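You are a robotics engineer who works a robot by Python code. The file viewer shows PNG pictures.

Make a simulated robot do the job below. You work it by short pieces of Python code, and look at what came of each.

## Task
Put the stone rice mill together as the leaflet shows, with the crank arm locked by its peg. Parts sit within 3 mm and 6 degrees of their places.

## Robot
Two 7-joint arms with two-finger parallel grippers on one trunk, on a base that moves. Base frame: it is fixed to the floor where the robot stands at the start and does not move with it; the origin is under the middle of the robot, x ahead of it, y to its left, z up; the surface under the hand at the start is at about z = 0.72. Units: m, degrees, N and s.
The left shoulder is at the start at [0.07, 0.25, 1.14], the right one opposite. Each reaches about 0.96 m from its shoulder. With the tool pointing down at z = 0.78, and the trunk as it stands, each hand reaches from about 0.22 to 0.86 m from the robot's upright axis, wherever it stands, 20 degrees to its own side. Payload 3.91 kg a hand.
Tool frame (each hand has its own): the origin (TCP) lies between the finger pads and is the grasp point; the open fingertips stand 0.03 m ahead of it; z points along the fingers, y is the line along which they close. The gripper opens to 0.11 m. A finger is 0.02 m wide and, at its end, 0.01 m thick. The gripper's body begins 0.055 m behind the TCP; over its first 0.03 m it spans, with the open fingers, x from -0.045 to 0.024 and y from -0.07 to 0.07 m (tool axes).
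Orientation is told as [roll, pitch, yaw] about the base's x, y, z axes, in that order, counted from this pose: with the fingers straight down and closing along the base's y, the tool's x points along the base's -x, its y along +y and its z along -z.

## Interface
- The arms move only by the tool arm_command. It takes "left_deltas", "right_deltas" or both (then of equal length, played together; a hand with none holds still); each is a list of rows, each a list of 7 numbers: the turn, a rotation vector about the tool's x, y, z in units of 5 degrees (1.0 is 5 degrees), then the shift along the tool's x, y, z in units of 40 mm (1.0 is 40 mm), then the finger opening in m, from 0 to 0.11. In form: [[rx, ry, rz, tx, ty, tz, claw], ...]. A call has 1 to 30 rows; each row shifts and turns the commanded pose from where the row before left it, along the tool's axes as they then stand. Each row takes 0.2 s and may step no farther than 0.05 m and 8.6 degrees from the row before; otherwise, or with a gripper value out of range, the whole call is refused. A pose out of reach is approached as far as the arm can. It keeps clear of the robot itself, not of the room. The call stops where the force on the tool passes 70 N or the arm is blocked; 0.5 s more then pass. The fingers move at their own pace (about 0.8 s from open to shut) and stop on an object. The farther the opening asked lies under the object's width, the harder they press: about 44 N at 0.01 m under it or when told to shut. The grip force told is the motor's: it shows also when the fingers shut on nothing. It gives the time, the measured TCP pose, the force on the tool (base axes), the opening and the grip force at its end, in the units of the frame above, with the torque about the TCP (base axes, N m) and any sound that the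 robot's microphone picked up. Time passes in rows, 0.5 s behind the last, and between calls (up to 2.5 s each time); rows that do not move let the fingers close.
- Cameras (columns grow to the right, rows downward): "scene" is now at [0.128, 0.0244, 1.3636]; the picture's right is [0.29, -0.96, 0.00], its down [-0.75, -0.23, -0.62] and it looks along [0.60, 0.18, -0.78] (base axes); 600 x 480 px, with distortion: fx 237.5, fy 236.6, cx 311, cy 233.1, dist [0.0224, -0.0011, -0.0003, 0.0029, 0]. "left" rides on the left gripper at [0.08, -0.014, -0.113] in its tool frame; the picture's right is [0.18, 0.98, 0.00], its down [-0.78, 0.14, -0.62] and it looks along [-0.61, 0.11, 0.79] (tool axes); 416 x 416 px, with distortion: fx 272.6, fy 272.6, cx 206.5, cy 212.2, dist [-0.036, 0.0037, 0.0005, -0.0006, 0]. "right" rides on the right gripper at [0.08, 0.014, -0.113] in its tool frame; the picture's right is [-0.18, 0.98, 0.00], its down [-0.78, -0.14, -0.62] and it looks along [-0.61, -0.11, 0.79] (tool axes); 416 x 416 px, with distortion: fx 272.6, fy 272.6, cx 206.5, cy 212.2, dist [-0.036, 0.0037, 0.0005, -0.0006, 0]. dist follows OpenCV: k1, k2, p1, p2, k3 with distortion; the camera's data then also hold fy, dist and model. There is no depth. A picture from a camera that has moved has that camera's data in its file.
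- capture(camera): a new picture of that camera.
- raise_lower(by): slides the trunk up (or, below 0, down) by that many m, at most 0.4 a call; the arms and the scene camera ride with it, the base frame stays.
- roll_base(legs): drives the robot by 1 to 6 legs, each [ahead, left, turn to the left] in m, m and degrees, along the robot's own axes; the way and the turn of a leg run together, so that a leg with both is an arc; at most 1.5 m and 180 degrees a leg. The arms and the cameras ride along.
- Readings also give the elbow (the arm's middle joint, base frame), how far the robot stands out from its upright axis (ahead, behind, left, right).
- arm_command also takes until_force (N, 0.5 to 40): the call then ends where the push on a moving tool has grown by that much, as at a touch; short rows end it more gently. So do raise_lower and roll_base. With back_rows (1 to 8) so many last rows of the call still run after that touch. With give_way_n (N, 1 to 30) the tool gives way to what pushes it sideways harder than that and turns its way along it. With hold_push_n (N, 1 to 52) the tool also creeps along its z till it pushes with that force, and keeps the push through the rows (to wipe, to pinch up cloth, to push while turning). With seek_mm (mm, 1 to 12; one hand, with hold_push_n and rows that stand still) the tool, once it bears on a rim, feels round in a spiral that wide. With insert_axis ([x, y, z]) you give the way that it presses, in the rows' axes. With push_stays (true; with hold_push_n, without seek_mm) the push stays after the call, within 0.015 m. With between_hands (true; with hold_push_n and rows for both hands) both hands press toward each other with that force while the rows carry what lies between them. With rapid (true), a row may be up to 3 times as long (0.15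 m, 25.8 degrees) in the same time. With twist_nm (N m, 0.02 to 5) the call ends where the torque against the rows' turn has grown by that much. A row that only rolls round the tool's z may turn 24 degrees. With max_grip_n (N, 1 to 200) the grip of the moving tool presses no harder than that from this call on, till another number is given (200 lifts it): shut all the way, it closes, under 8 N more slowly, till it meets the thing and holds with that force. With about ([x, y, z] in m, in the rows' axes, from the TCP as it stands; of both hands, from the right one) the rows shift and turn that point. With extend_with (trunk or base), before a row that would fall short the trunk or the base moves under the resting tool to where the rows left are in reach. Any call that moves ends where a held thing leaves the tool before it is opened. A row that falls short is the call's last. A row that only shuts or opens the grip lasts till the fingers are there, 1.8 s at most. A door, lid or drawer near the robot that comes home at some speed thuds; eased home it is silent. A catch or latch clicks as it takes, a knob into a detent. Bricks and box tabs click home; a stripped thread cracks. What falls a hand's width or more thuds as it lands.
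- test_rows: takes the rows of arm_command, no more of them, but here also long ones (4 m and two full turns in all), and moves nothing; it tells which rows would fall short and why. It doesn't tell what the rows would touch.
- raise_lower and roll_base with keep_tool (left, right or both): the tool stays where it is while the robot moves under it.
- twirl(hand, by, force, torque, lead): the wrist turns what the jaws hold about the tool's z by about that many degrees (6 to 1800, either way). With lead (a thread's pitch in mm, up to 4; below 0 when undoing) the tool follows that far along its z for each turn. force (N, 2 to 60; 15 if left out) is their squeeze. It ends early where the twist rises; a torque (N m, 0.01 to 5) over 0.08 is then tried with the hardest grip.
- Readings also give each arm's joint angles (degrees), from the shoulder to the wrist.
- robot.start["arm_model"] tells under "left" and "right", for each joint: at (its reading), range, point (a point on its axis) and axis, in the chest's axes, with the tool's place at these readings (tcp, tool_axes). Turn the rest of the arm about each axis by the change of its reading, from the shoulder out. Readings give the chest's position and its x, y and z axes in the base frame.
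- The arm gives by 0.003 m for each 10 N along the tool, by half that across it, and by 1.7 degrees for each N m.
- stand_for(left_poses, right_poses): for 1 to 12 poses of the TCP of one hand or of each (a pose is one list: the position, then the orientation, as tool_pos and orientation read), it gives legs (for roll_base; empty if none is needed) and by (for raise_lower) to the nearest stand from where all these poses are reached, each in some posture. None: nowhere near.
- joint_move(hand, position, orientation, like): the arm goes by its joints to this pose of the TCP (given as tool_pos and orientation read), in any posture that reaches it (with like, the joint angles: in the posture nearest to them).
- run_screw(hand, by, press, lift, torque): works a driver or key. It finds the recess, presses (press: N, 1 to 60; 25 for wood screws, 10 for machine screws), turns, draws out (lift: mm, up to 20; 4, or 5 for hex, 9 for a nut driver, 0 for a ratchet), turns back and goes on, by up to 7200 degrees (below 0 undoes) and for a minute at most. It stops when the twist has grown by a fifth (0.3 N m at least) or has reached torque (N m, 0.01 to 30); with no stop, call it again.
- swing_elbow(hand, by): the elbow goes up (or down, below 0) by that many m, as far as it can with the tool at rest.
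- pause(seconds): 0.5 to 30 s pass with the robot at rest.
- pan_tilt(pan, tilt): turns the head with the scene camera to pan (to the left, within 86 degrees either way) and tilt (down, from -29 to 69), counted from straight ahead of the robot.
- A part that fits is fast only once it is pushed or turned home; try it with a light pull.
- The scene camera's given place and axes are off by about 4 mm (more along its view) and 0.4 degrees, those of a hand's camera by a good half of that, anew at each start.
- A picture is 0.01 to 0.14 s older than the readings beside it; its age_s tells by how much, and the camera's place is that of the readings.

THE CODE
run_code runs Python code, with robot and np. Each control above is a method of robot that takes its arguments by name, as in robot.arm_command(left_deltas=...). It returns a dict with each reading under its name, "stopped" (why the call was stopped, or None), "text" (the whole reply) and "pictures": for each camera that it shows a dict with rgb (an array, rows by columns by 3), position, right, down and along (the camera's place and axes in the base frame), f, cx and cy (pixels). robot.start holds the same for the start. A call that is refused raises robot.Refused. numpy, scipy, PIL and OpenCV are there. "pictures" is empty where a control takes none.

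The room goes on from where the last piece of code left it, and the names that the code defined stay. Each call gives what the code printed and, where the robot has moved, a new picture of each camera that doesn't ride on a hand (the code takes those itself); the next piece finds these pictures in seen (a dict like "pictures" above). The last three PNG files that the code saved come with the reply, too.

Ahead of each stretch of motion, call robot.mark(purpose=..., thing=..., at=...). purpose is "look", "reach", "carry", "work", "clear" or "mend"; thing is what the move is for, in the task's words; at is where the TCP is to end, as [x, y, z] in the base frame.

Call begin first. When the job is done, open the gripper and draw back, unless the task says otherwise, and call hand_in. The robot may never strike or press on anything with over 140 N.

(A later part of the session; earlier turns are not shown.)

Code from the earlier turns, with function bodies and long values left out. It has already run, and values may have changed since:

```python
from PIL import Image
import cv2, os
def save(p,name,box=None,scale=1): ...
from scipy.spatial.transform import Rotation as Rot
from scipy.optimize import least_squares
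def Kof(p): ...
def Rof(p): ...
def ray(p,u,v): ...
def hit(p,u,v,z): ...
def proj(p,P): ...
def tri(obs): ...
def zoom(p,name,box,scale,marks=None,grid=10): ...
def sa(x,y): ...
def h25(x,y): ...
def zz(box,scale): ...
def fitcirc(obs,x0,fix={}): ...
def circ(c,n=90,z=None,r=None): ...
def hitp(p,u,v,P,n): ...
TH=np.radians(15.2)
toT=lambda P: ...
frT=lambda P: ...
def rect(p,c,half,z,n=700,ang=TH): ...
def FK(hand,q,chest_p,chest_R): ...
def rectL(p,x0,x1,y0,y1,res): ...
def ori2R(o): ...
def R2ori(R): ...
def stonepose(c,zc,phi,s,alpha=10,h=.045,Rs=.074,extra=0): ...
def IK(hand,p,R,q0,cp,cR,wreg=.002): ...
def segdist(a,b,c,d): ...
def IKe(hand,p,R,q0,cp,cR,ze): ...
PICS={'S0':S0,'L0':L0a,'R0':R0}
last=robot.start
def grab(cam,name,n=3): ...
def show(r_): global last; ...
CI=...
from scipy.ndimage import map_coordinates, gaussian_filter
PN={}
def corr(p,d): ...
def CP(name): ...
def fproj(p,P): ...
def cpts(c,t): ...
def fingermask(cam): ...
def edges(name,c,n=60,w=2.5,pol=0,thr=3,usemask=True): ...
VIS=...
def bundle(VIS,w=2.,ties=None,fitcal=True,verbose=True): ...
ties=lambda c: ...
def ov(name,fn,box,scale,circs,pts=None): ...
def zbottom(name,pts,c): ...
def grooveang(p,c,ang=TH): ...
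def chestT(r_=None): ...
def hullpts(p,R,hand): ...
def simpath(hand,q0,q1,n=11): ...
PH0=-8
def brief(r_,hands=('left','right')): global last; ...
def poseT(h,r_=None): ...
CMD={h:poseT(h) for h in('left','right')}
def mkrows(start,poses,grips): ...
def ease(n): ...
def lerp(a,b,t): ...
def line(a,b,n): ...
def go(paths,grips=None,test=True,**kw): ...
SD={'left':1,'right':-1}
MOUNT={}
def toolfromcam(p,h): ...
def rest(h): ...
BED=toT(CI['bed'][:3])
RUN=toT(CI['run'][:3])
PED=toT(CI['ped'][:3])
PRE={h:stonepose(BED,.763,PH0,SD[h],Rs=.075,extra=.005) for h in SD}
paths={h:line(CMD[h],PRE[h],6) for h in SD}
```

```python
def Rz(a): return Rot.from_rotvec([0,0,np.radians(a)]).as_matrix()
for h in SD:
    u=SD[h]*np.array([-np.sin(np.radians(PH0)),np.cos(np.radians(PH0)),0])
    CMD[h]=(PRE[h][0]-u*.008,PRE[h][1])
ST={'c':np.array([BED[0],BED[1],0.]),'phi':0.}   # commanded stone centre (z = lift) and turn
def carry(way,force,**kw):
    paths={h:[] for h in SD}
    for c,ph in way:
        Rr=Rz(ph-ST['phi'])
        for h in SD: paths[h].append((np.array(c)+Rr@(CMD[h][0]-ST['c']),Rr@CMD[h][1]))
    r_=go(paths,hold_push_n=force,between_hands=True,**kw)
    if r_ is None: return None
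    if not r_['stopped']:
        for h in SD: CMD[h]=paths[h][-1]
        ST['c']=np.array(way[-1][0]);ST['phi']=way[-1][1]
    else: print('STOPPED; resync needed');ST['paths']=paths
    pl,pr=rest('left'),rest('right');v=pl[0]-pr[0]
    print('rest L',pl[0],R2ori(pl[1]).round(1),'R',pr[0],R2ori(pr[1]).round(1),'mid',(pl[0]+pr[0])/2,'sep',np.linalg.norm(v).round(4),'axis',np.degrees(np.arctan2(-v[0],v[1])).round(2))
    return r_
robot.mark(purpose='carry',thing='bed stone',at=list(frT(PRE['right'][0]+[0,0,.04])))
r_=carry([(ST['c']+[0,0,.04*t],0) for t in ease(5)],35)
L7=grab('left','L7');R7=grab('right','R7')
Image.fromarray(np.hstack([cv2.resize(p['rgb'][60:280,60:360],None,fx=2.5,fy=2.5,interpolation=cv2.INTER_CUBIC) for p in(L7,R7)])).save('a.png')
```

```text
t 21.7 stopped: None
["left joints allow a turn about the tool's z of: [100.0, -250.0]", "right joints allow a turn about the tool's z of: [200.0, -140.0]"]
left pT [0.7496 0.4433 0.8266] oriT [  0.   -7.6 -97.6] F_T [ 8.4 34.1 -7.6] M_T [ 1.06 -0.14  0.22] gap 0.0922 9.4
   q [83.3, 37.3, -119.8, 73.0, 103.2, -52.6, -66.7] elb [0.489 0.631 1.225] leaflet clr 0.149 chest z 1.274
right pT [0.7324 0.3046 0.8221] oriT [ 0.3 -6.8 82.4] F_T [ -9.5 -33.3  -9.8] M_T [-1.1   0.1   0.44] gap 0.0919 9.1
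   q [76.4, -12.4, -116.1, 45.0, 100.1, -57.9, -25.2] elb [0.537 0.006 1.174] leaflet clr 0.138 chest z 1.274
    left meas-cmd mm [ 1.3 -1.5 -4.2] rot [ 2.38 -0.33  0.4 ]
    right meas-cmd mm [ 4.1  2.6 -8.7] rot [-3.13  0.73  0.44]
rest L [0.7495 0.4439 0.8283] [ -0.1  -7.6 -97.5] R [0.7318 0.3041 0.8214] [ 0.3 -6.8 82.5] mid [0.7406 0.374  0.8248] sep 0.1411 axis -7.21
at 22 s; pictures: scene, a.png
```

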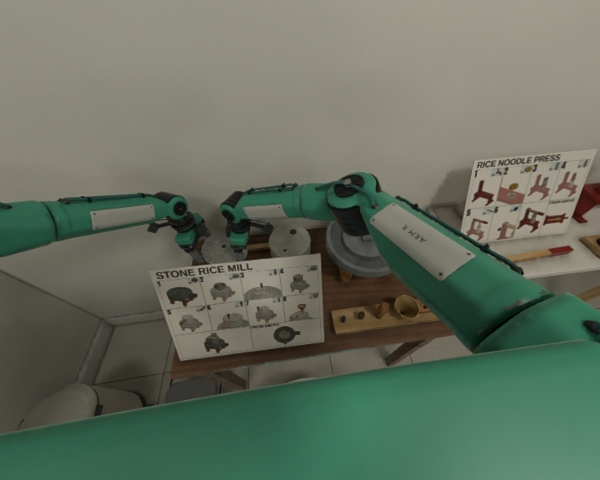

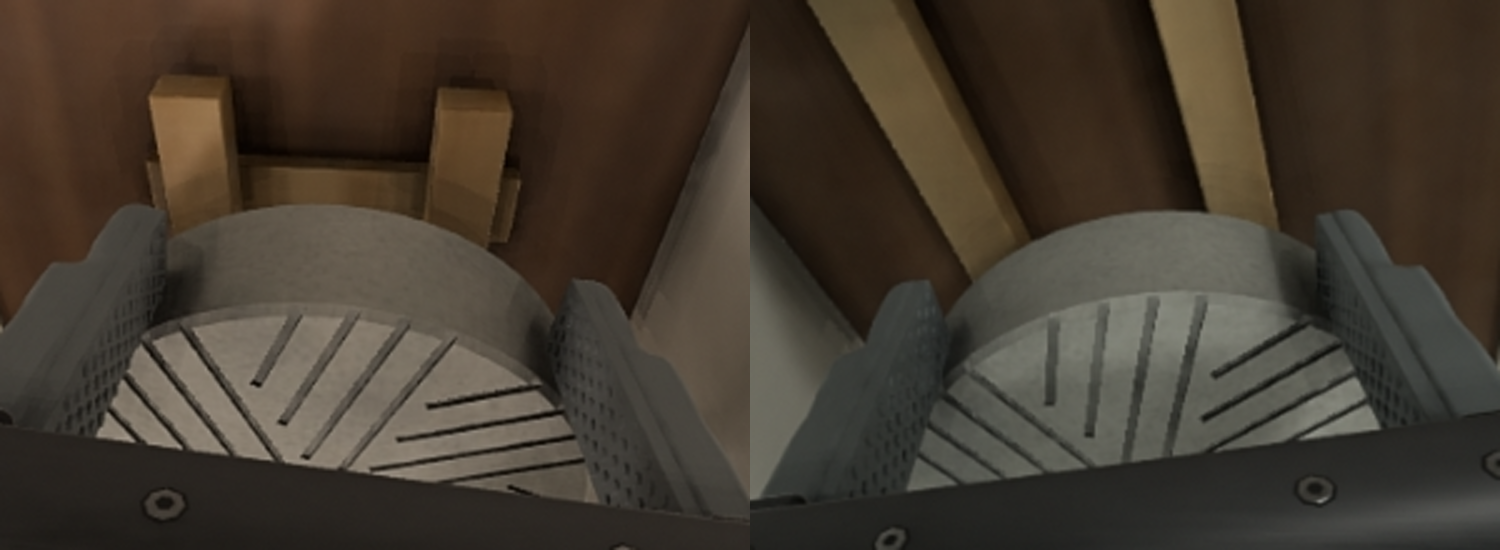

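```python
from scipy.interpolate import PchipInterpolator
def curve(pts,n):
    pts=np.array(pts,float);s=np.r_[0,np.cumsum(np.linalg.norm(np.diff(pts[:,:3],axis=0),axis=1))];s/=s[-1]
    return PchipInterpolator(s,pts,axis=0)(ease(n))
c0=ST['c'].copy()
W=curve([[*c0,0],[c0[0]-.003,c0[1]-.025,.115,1],[.725,.25,.165,6],[.70,.05,.175,16],[PED[0],PED[1],.165,24.5]],22)
print(W.round(3))
robot.mark(purpose='carry',thing='bed stone',at=list(frT([PED[0]+.02,PED[1]-.07,.955])))
r_=carry([(w[:3],w[3]) for w in W],35)
L8=grab('left','L8');R8=grab('right','R8');S8=grab('scene','S8')
ov('L8','l.png',(0,0,416,300),2.8,[CI['ped']]);ov('R8','r.png',(0,0,416,300),2.8,[CI['ped']]);ov('S8','a.png',(290,140,450,300),7,[CI['ped']])
```

```text
[[ 0.738  0.372  0.049  0.016]
 [ 0.738  0.368  0.074  0.192]
 [ 0.736  0.358  0.1    0.608]
 [ 0.735  0.345  0.119  1.144]
 [ 0.733  0.325  0.136  2.103]
 [ 0.73   0.299  0.15   3.445]
 [ 0.727  0.271  0.161  4.921]
 [ 0.724  0.244  0.166  6.293]
 [ 0.721  0.218  0.168  7.612]
 [ 0.718  0.191  0.17   8.955]
 [ 0.715  0.163  0.172 10.319]
 [ 0.711  0.136  0.173 11.698]
 [ 0.707  0.108  0.174 13.089]
 [ 0.704  0.08   0.175 14.488]
 [ 0.7    0.052  0.175 15.89 ]
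 [ 0.697  0.025  0.175 17.298]
 [ 0.693 -0.003  0.174 18.718]
 [ 0.689 -0.03   0.172 20.148]
 [ 0.686 -0.057  0.17  21.589]
 [ 0.682 -0.085  0.168 23.04 ]
 [ 0.679 -0.105  0.166 24.134]
 [ 0.678 -0.112  0.165 24.5  ]]
t 24.6 stopped: stopped in row 12 (left hand): the held thing left the tool; the commanded pose is now the measured one
["left joints allow a turn about the tool's z of: [140.0, -210.0]", "right joints allow a turn about the tool's z of: [220.0, -140.0]", 'stopped in row 12 (left hand): the held thing left the tool; the commanded pose is now the measured one']
left pT [0.7137 0.2477 0.962 ] oriT [  0.  -10.  -88.3] F_T [ 0.   0.4 -0.3] M_T [-0.02  0.01  0.01] gap 0.0897 0.0
   q [92.7, 27.9, -112.0, 89.9, 97.5, -60.4, -29.3] elb [0.526 0.572 1.281] leaflet clr 0.223 chest z 1.273
right pT [0.722  0.1069 0.9601] oriT [ 0.  -9.3 91.8] F_T [ 1.  -0.3  0. ] M_T [-0.01  0.02  0.  ] gap 0.0899 0.1
   q [89.6, 21.9, -107.8, 85.0, 95.9, -63.7, -30.5] elb [ 0.541 -0.23   1.264] leaflet clr 0.231 chest z 1.273
    left meas-cmd mm [ 55.8 290.5   6.2] rot [  0.    0.  -14.8]
    right meas-cmd mm [ 23.2 287.9   4.3] rot [ -0.69  -0.11 -14.7 ]
STOPPED; resync needed
rest L [0.7135 0.2462 0.9626] [ -0.  -10.  -88.3] R [0.7206 0.1075 0.9601] [-0.1 -9.4 91.7] mid [0.717  0.1769 0.9613] sep 0.1389 axis 2.92
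at 25 s; pictures: scene, l.png, r.png, a.png
```

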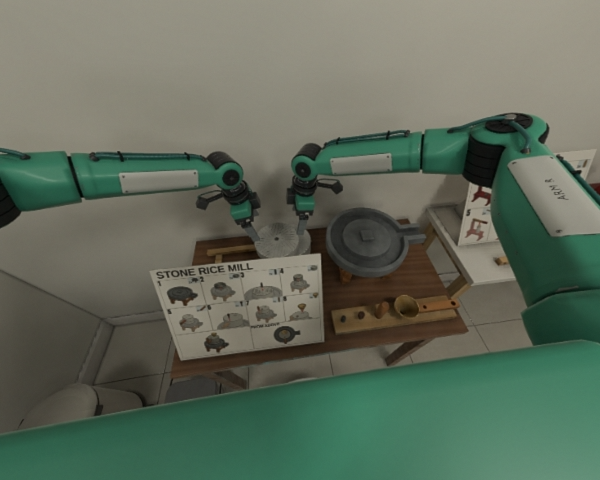

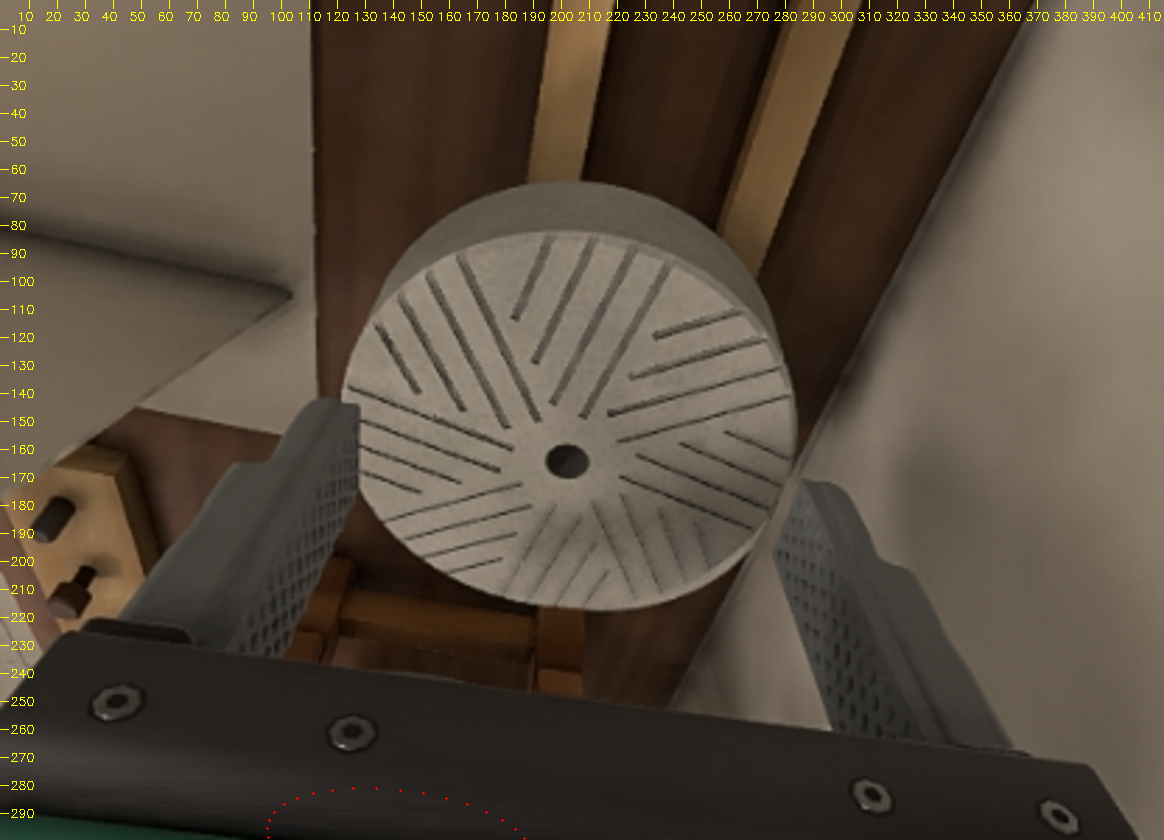

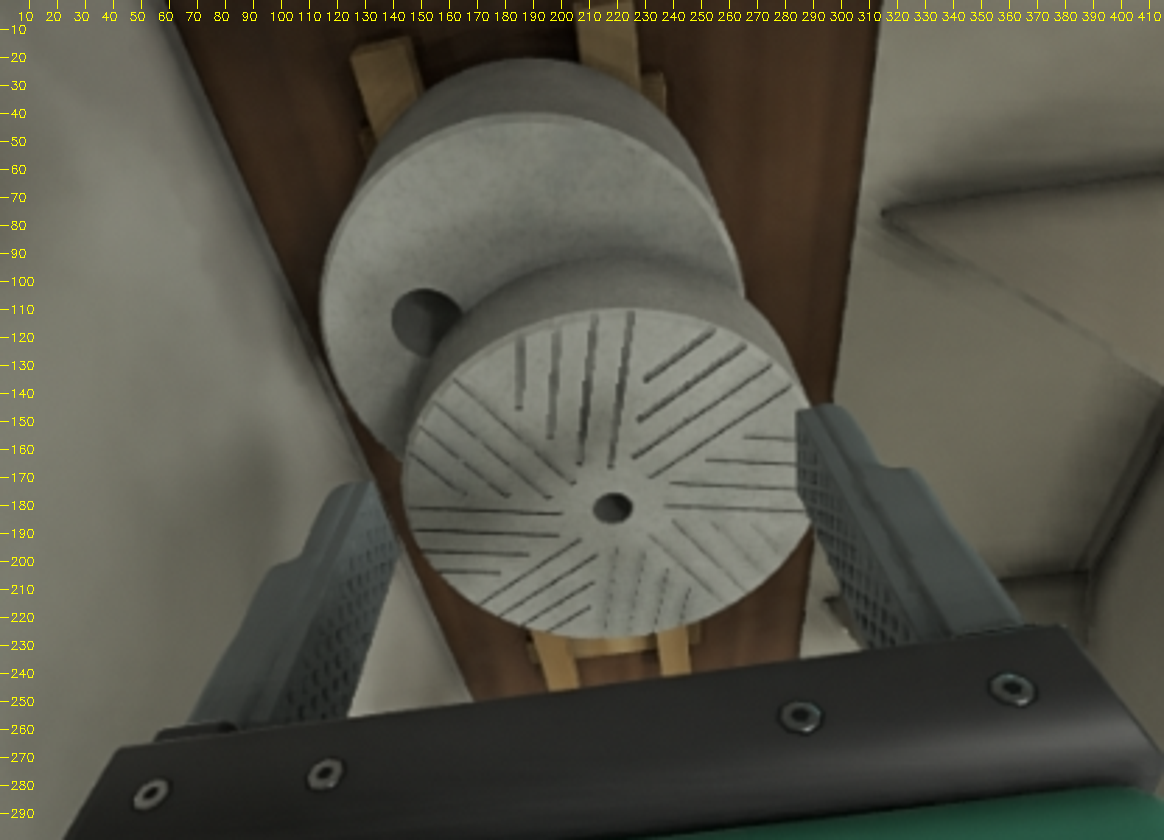

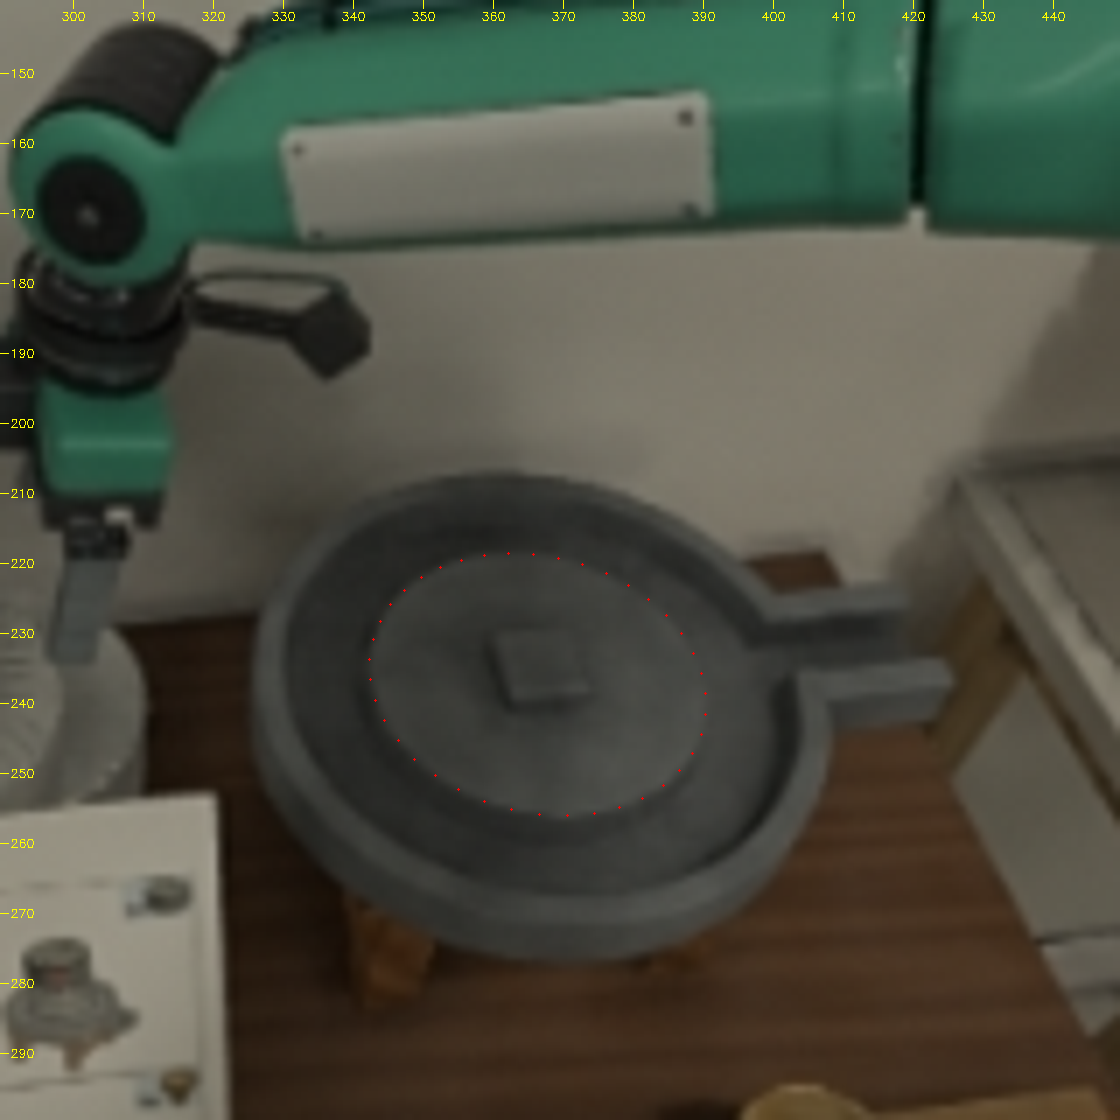

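```python
print(last['text'][-600:])
Z8=zz((0,0),2.8)
X,e=tri([(CP('L8'),*Z8(567,461)),(CP('R8'),*Z8(612,508))]);print('bed hole now',toT(X),e)
def fitone(c0,names,pol=-1,ws=(4,2.5,1.5),fix=(),n=80):
    c=np.array(c0,float);idx=[i for i in range(4) if i not in fix]
    for w in ws:
        E={nm:edges(nm,c,n=n,w=w,pol=pol) for nm in names};P={nm:CP(nm) for nm in names}
        def res(x):
            cc=c.copy();cc[idx]=x
            return np.concatenate([((fproj(P[nm],cpts(cc,e[:,0]))-e[:,1:3])*e[:,3:5]).sum(1) for nm,e in E.items() if len(e)])
        s=least_squares(res,c[idx],loss='cauchy',f_scale=.4,x_scale=.001);c[idx]=s.x
    return c,len(s.fun),np.median(np.abs(s.fun))
bh,*_=fitone(np.r_[X,.007],['L8','R8'],pol=1,n=24);print('hole',toT(bh[:3]),bh[3],_)
b2,*_=fitone(np.r_[bh[:2],bh[2]-.002,.075],['L8','R8']);print('bed',toT(b2[:3]),b2[3],_)
r2,*_=fitone(CI['run'],['R8'],fix=(2,3));print('runner',toT(r2[:3]),_,RUN)
f2,*_=fitone(CI['feed'],['R8'],pol=1,fix=(2,3),n=24);print('feed',toT(f2[:3]),_,toT(CI['feed'][:3]))
# slip in the first lift: height of the stone's near top edge, from each hand
for a,lift in(('6',0),('7',.032)):
    for c,h in(('L','left'),('R','right')):
        best=None
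        c0=CI['bed'].copy();c0[2]+=lift
        cc,n_,m=fitone(c0,[c+a],fix=(0,1,3),ws=(6,3,1.5),n=160)
        print(c+a,'top',cc[2].round(4),'tcp z',toolfromcam(PICS[c+a],h)[0][2].round(4),'diff',(toolfromcam(PICS[c+a],h)[0][2]-cc[2]).round(4),n_,m)
ov('R8','a.png',(90,0,330,240),4.5,[b2,r2,f2,bh])
zoom(PICS['R7'],'b.png',(90,130,190,270),8);zoom(PICS['L7'],'c.png',(250,150,350,280),8)
```

```text
.9, -107.8, 85.0, 95.9, -63.7, -30.5]
right_elbow: [0.5788, -0.0843, 1.2644]
left joints allow a turn about the tool's z of: [140.0, -210.0]
right joints allow a turn about the tool's z of: [220.0, -140.0]
trunk travel left (down, up): [-0.709, 0.231]
robot x, y, heading: [0.0489, 0.1712, 15.4]
stands out: [0.692, 0.29, 0.506, 0.459]
chest position: [0.0536, 0.1735, 1.2727]
chest axes: [[0.9651, 0.2617, -0.0052], [-0.2617, 0.9651, -0.0024], [0.0044, 0.0037, 1.0]]
head pan, tilt: [-8.0, 51.3]
stopped in row 12 (left hand): the held thing left the tool; the commanded pose is now the measured one
bed hole now [0.7192 0.1869 0.8546] [0.0001, 0.0001]
hole [0.7192 0.1869 0.8549] 0.007098879395533179 [48, np.float64(0.09671589433635161)]
bed [0.7191 0.1869 0.853 ] 0.07447972578927499 [128, np.float64(0.18307757316084014)]
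runner [0.7392 0.1439 0.8125] [57, np.float64(0.10893041208911713)] [0.7398 0.1435 0.8125]
feed [0.7746 0.1286 0.8126] [19, np.float64(0.19044938216629576)] [0.7756 0.1277 0.8126]
L6 top 0.7852 tcp z 0.7922 diff 0.0069 29 0.28798102218888555
R6 top 0.7822 tcp z 0.7884 diff 0.0062 40 0.4784672702433499
L7 top 0.8165 tcp z 0.8283 diff 0.0118 27 0.4708953121644392
R7 top 0.8113 tcp z 0.8214 diff 0.0101 21 0.6257726202986735
at 25 s; pictures: a.png, b.png, c.png
```

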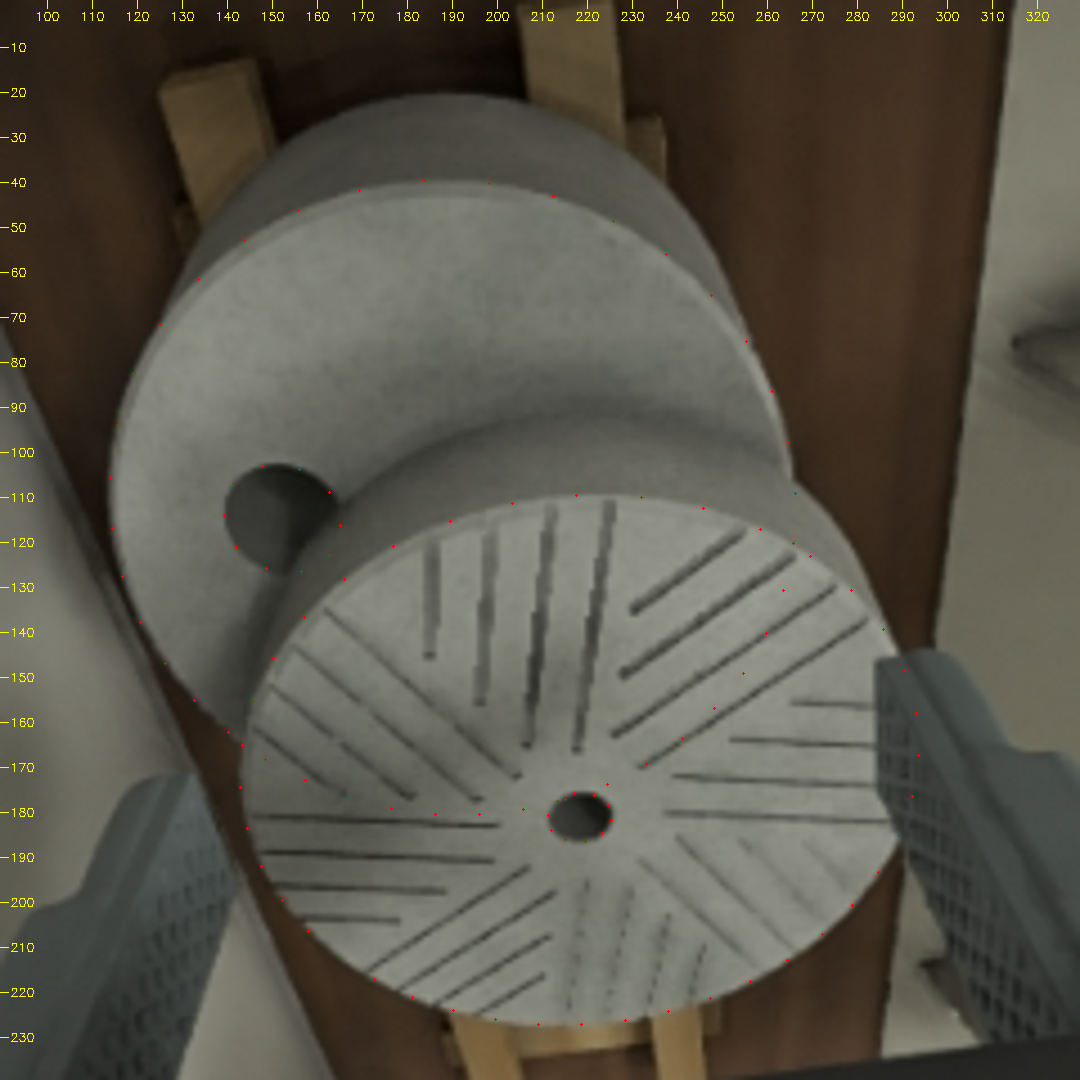

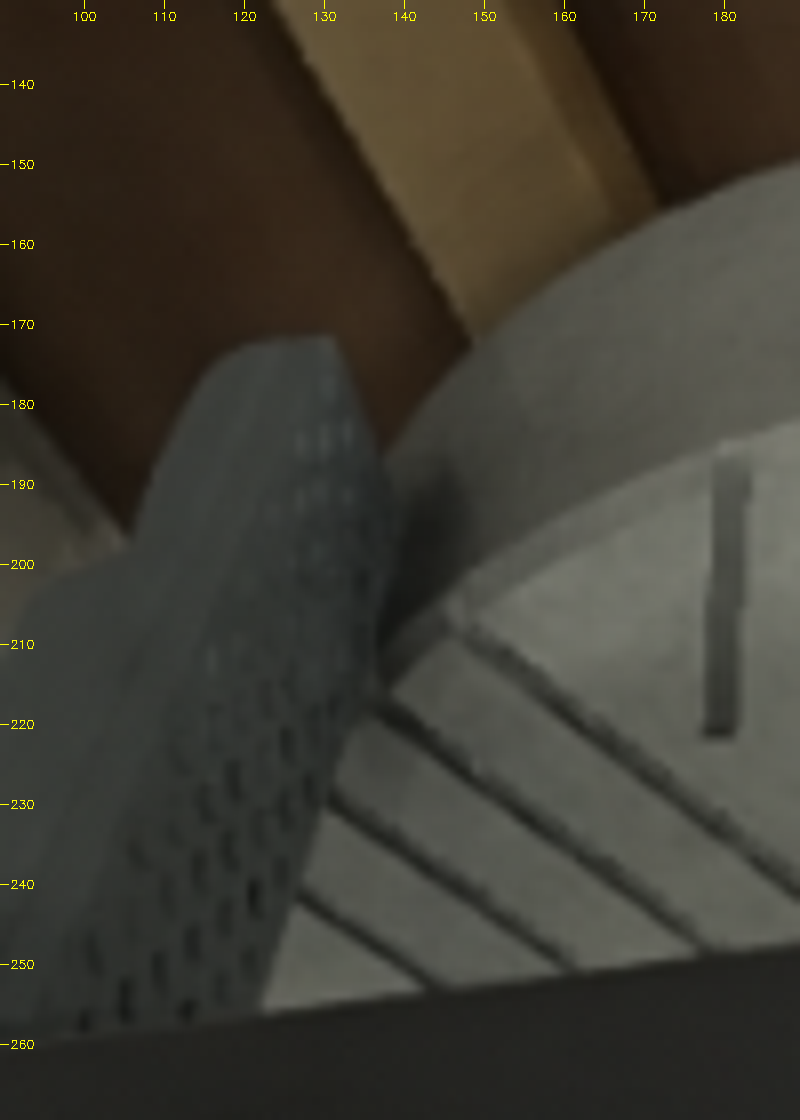

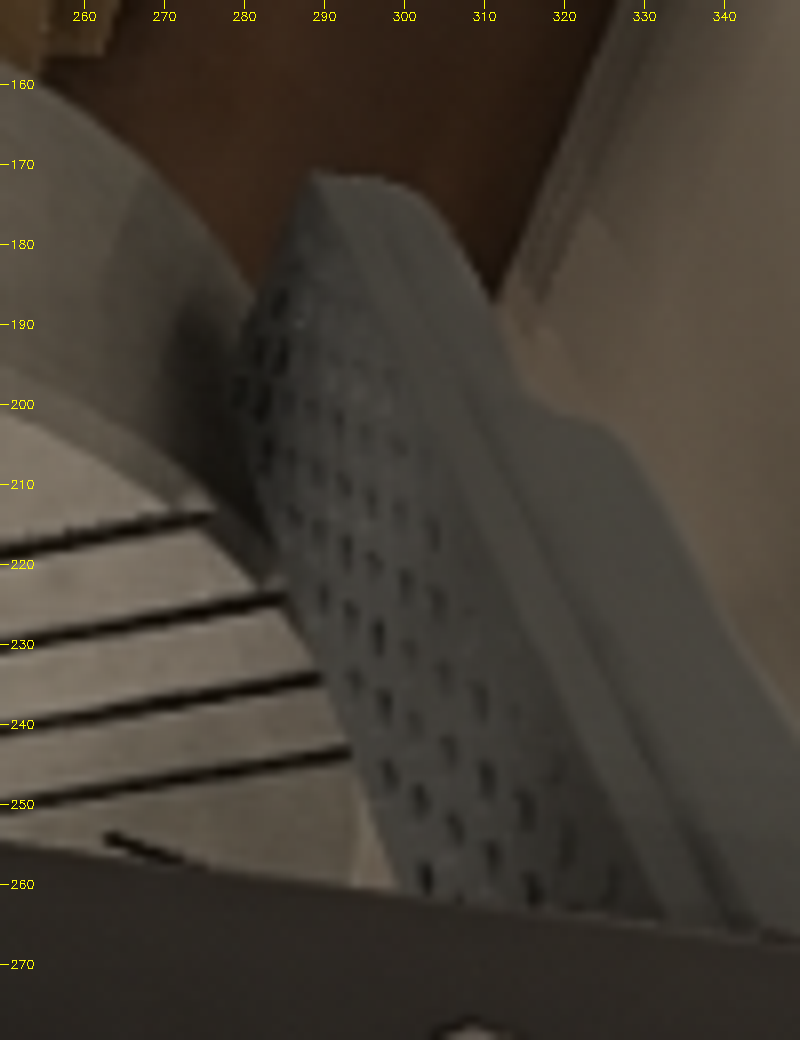

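```python
def polar(p,c,z):
    rr=np.arange(.02,.068,.0005);aa=np.radians(np.arange(0,360,.25))+TH
    Rr,Aa=np.meshgrid(rr,aa,indexing='ij')
    P=np.c_[c[0]+(Rr*np.cos(Aa)).ravel(),c[1]+(Rr*np.sin(Aa)).ravel(),np.full(Rr.size,z)]
    uv=proj(p,P).astype(np.float32).reshape(*Rr.shape,2)
    g=p['rgb'].astype(np.float32).mean(2);g=g-gaussian_filter(g,3)
    return np.clip(cv2.remap(g,uv[...,0],uv[...,1],cv2.INTER_CUBIC),-15,3)
def groove(p,c,z):
    "direction of the grooves in the table frame, mod 45"
    g=polar(p,c,z);rr=np.arange(.02,.068,.0005);best=[]
    g8=g.reshape(len(rr),8,180).mean(1)
    for a in np.arange(0,45,.25):
        sc=[]
        for off0 in (.003,.004,.005):
            v=0
            for j in range(4):
                o=off0+j*.0105;ok=rr>max(o*1.5,.02)
                an=((a+np.degrees(np.arcsin(o/rr[ok])))%45*4).round().astype(int)%180
                v+=g8[np.where(ok)[0],an].sum()
            sc.append(v)
        best.append(min(sc))
    return np.arange(0,45,.25)[np.argmin(best)]
print('before',groove(CP('R3'),CI['bedh'],.785),groove(CP('L3'),CI['bedh'],.785),groove(CP('R4'),CI['bedh'],.785))
print('now',groove(CP('L8'),bh,bh[2]),groove(CP('R8'),bh,bh[2]))
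Image.fromarray(np.hstack([rect(CP(k),bh,.08,bh[2],760) for k in('L8','R8')])).save('a.png')
CMD={h:poseT(h) for h in SD}
B2=toT(bh[:3])
for al in (3,5,7,9):
    for ex_ in (-.005,-.012,-.02):
        t=robot.test_rows(**{h+'_deltas':mkrows(CMD[h],[stonepose(B2,.824,2,SD[h],alpha=al,h=.055,Rs=.075,extra=ex_)],[.11]) for h in SD})['text']
        print(al,ex_,t[:200])
```

```text
before 20.5 20.25 20.5
now 31.75 32.0
3 -0.005 every row is in reach
3 -0.012 every row is in reach
3 -0.02 every row is in reach
5 -0.005 every row is in reach
5 -0.012 every row is in reach
5 -0.02 every row is in reach
7 -0.005 every row is in reach
7 -0.012 every row is in reach
7 -0.02 every row is in reach
9 -0.005 every row is in reach
9 -0.012 every row is in reach
9 -0.02 every row is in reach
at 25 s; pictures: scene, a.png
```

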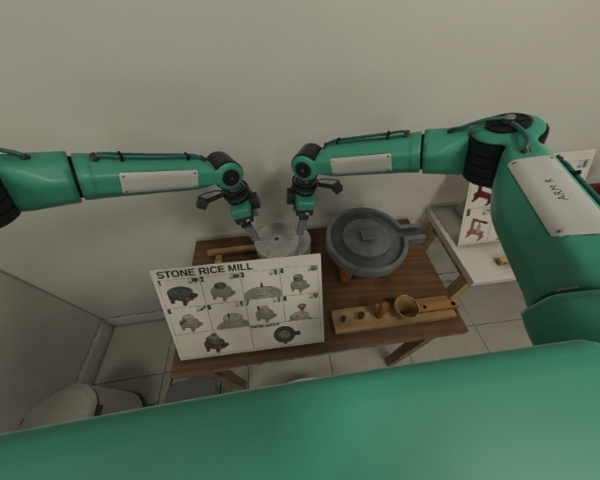

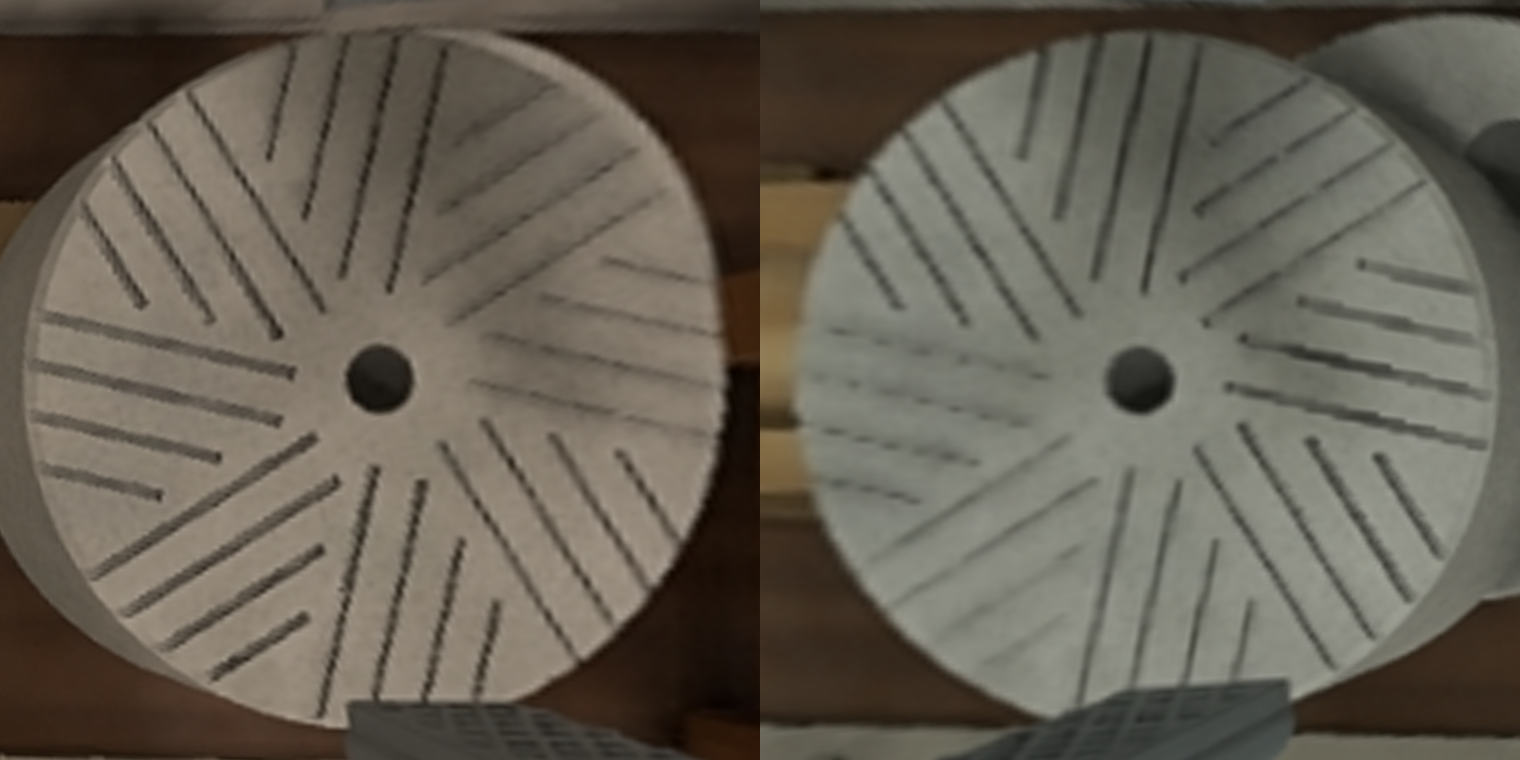

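```python
pts=[]
for h in SD:
    p,R=poseT(h)
    for z in (0.03,0,-.055,-.085,-.135,-.19):
        for x in (0,-.045): pts.append(frT(p+R@np.array([x,0,z])))
ov('S8','a.png',(190,135,350,265),9,[],np.array(pts))
ov('S3','b.png',(60,110,290,240),6.5,[])
```

```text
at 25 s; pictures: a.png, b.png
```

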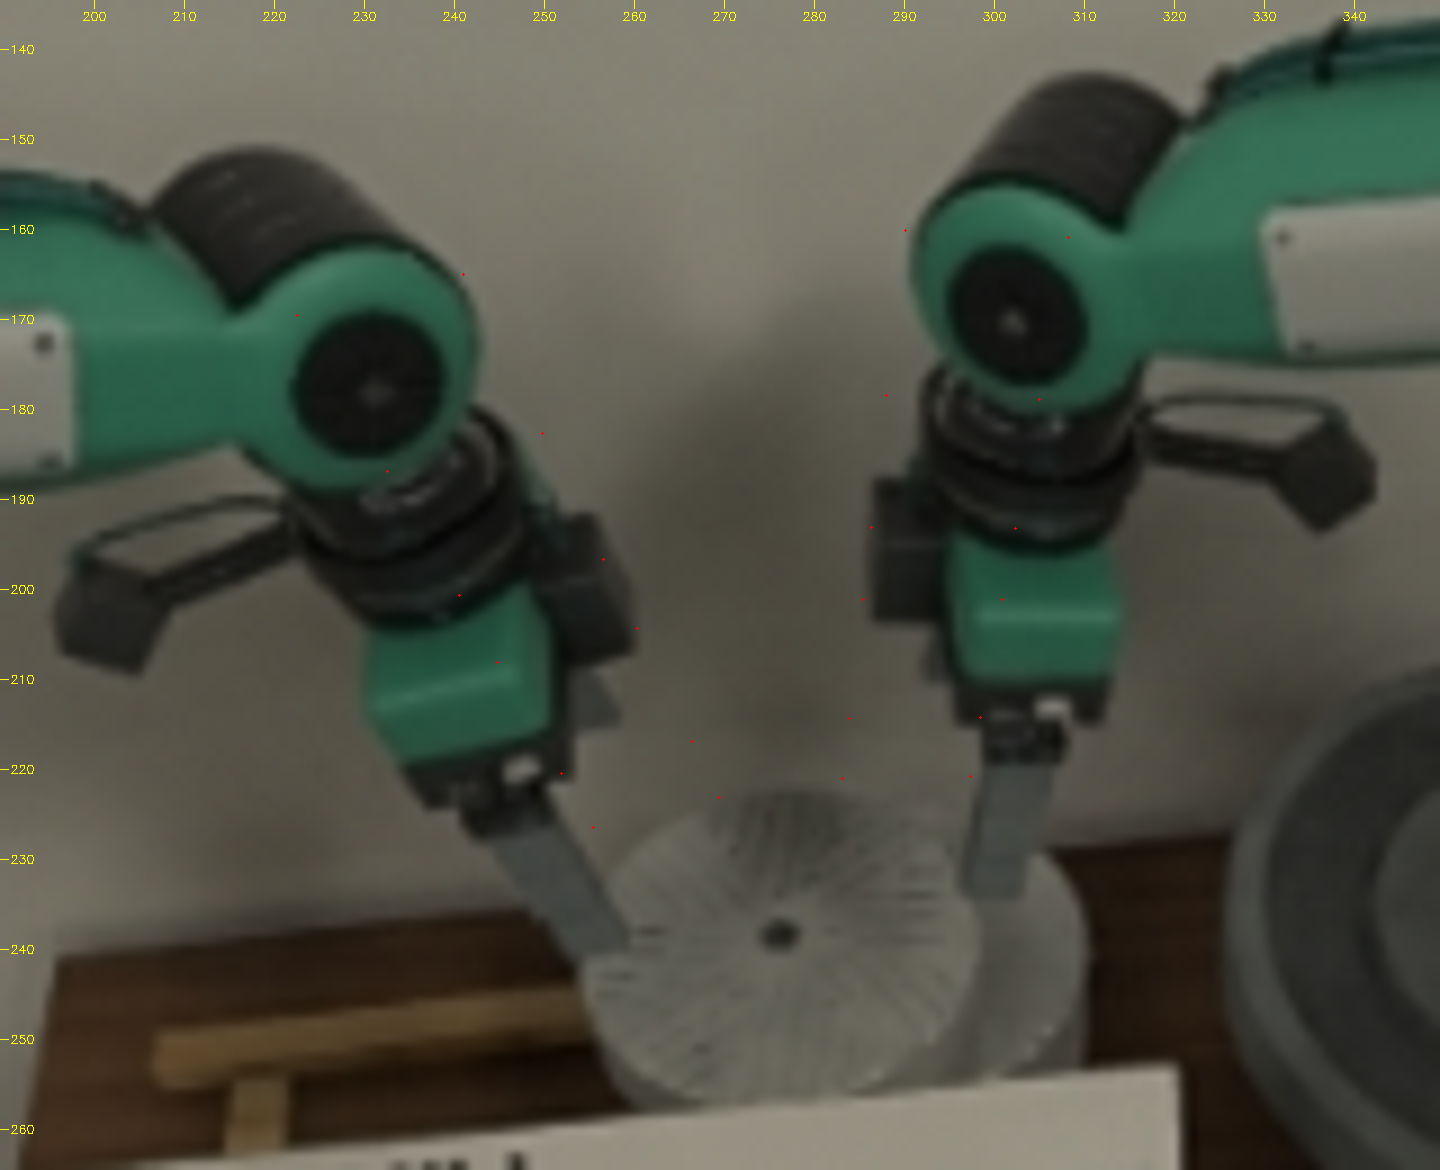

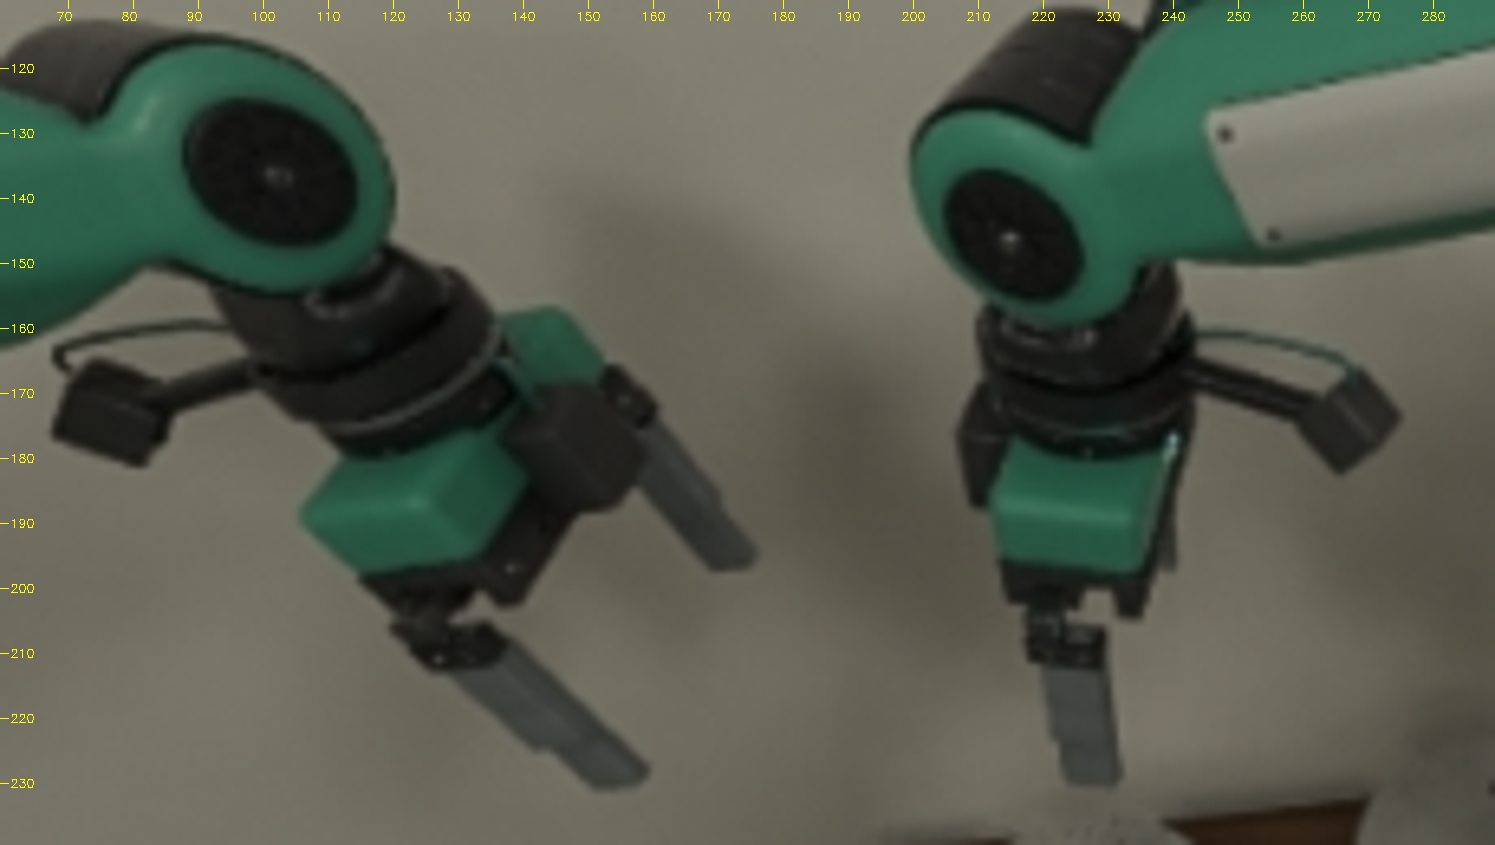

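```python
CMD={h:(rest(h)[0]*.5+poseT(h)[0]*.5,rest(h)[1]) for h in SD}
PH0=0
PRE={h:stonepose(B2,.8225,PH0,SD[h],alpha=2,h=.05,Rs=.075,extra=.005) for h in SD}
paths={}
for h in SD:
    mid=(PRE[h][0]+[0,SD[h]*.002,.05],PRE[h][1])
    a=[lerp(CMD[h],mid,t) for t in(.12,.4,.72,1)]
    paths[h]=a+[lerp(mid,PRE[h],t) for t in(.36,.68,.9,1)]
robot.mark(purpose='mend',thing='bed stone',at=list(frT(PRE['right'][0])))
go(paths,{'left':.10,'right':.10})
print([(rest(h)[0],R2ori(rest(h)[1])) for h in SD],[PRE[h][0] for h in SD])
L9=grab('left','L9');R9=grab('right','R9')
ov('L9','l.png',(0,0,416,300),2.8,[b2]);ov('R9','r.png',(0,0,416,300),2.8,[b2,r2])
```

```text
t 26.7 stopped: None
["left joints allow a turn about the tool's z of: [140.0, -200.0]", "right joints allow a turn about the tool's z of: [200.0, -140.0]"]
left pT [0.718  0.2577 0.8516] oriT [ -0.   -1.9 -89.9] F_T [0.7 0.6 0.2] M_T [0.02 0.03 0.02] gap 0.1 0.1
   q [85.0, 21.4, -118.4, 80.3, 91.1, -57.6, -30.3] elb [0.538 0.529 1.233] leaflet clr 0.155 chest z 1.276
right pT [0.7179 0.1151 0.8515] oriT [-0.2 -2.1 90.1] F_T [-0.7 -0.4  0.4] M_T [ 0.01  0.02 -0.01] gap 0.1 0.1
   q [82.5, 13.9, -114.6, 75.6, 89.8, -60.6, -26.9] elb [ 0.549 -0.179  1.215] leaflet clr 0.161 chest z 1.276
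    left meas-cmd mm [-1.2 -1.2 -0.5] rot [0.1 0.  0.1]
    right meas-cmd mm [-1.3  0.1 -0.6] rot [ 0.1  -0.2   0.09]
[(array([0.7179, 0.2563, 0.8537]), array([  0.1467,  -2.0116, -90.0026])), (array([0.7171, 0.1128, 0.8522]), array([-0.086 , -2.1645, 90.1398]))] [array([0.7192, 0.2589, 0.8521]), array([0.7192, 0.115 , 0.8521])]
at 27 s; pictures: scene, l.png, r.png
```

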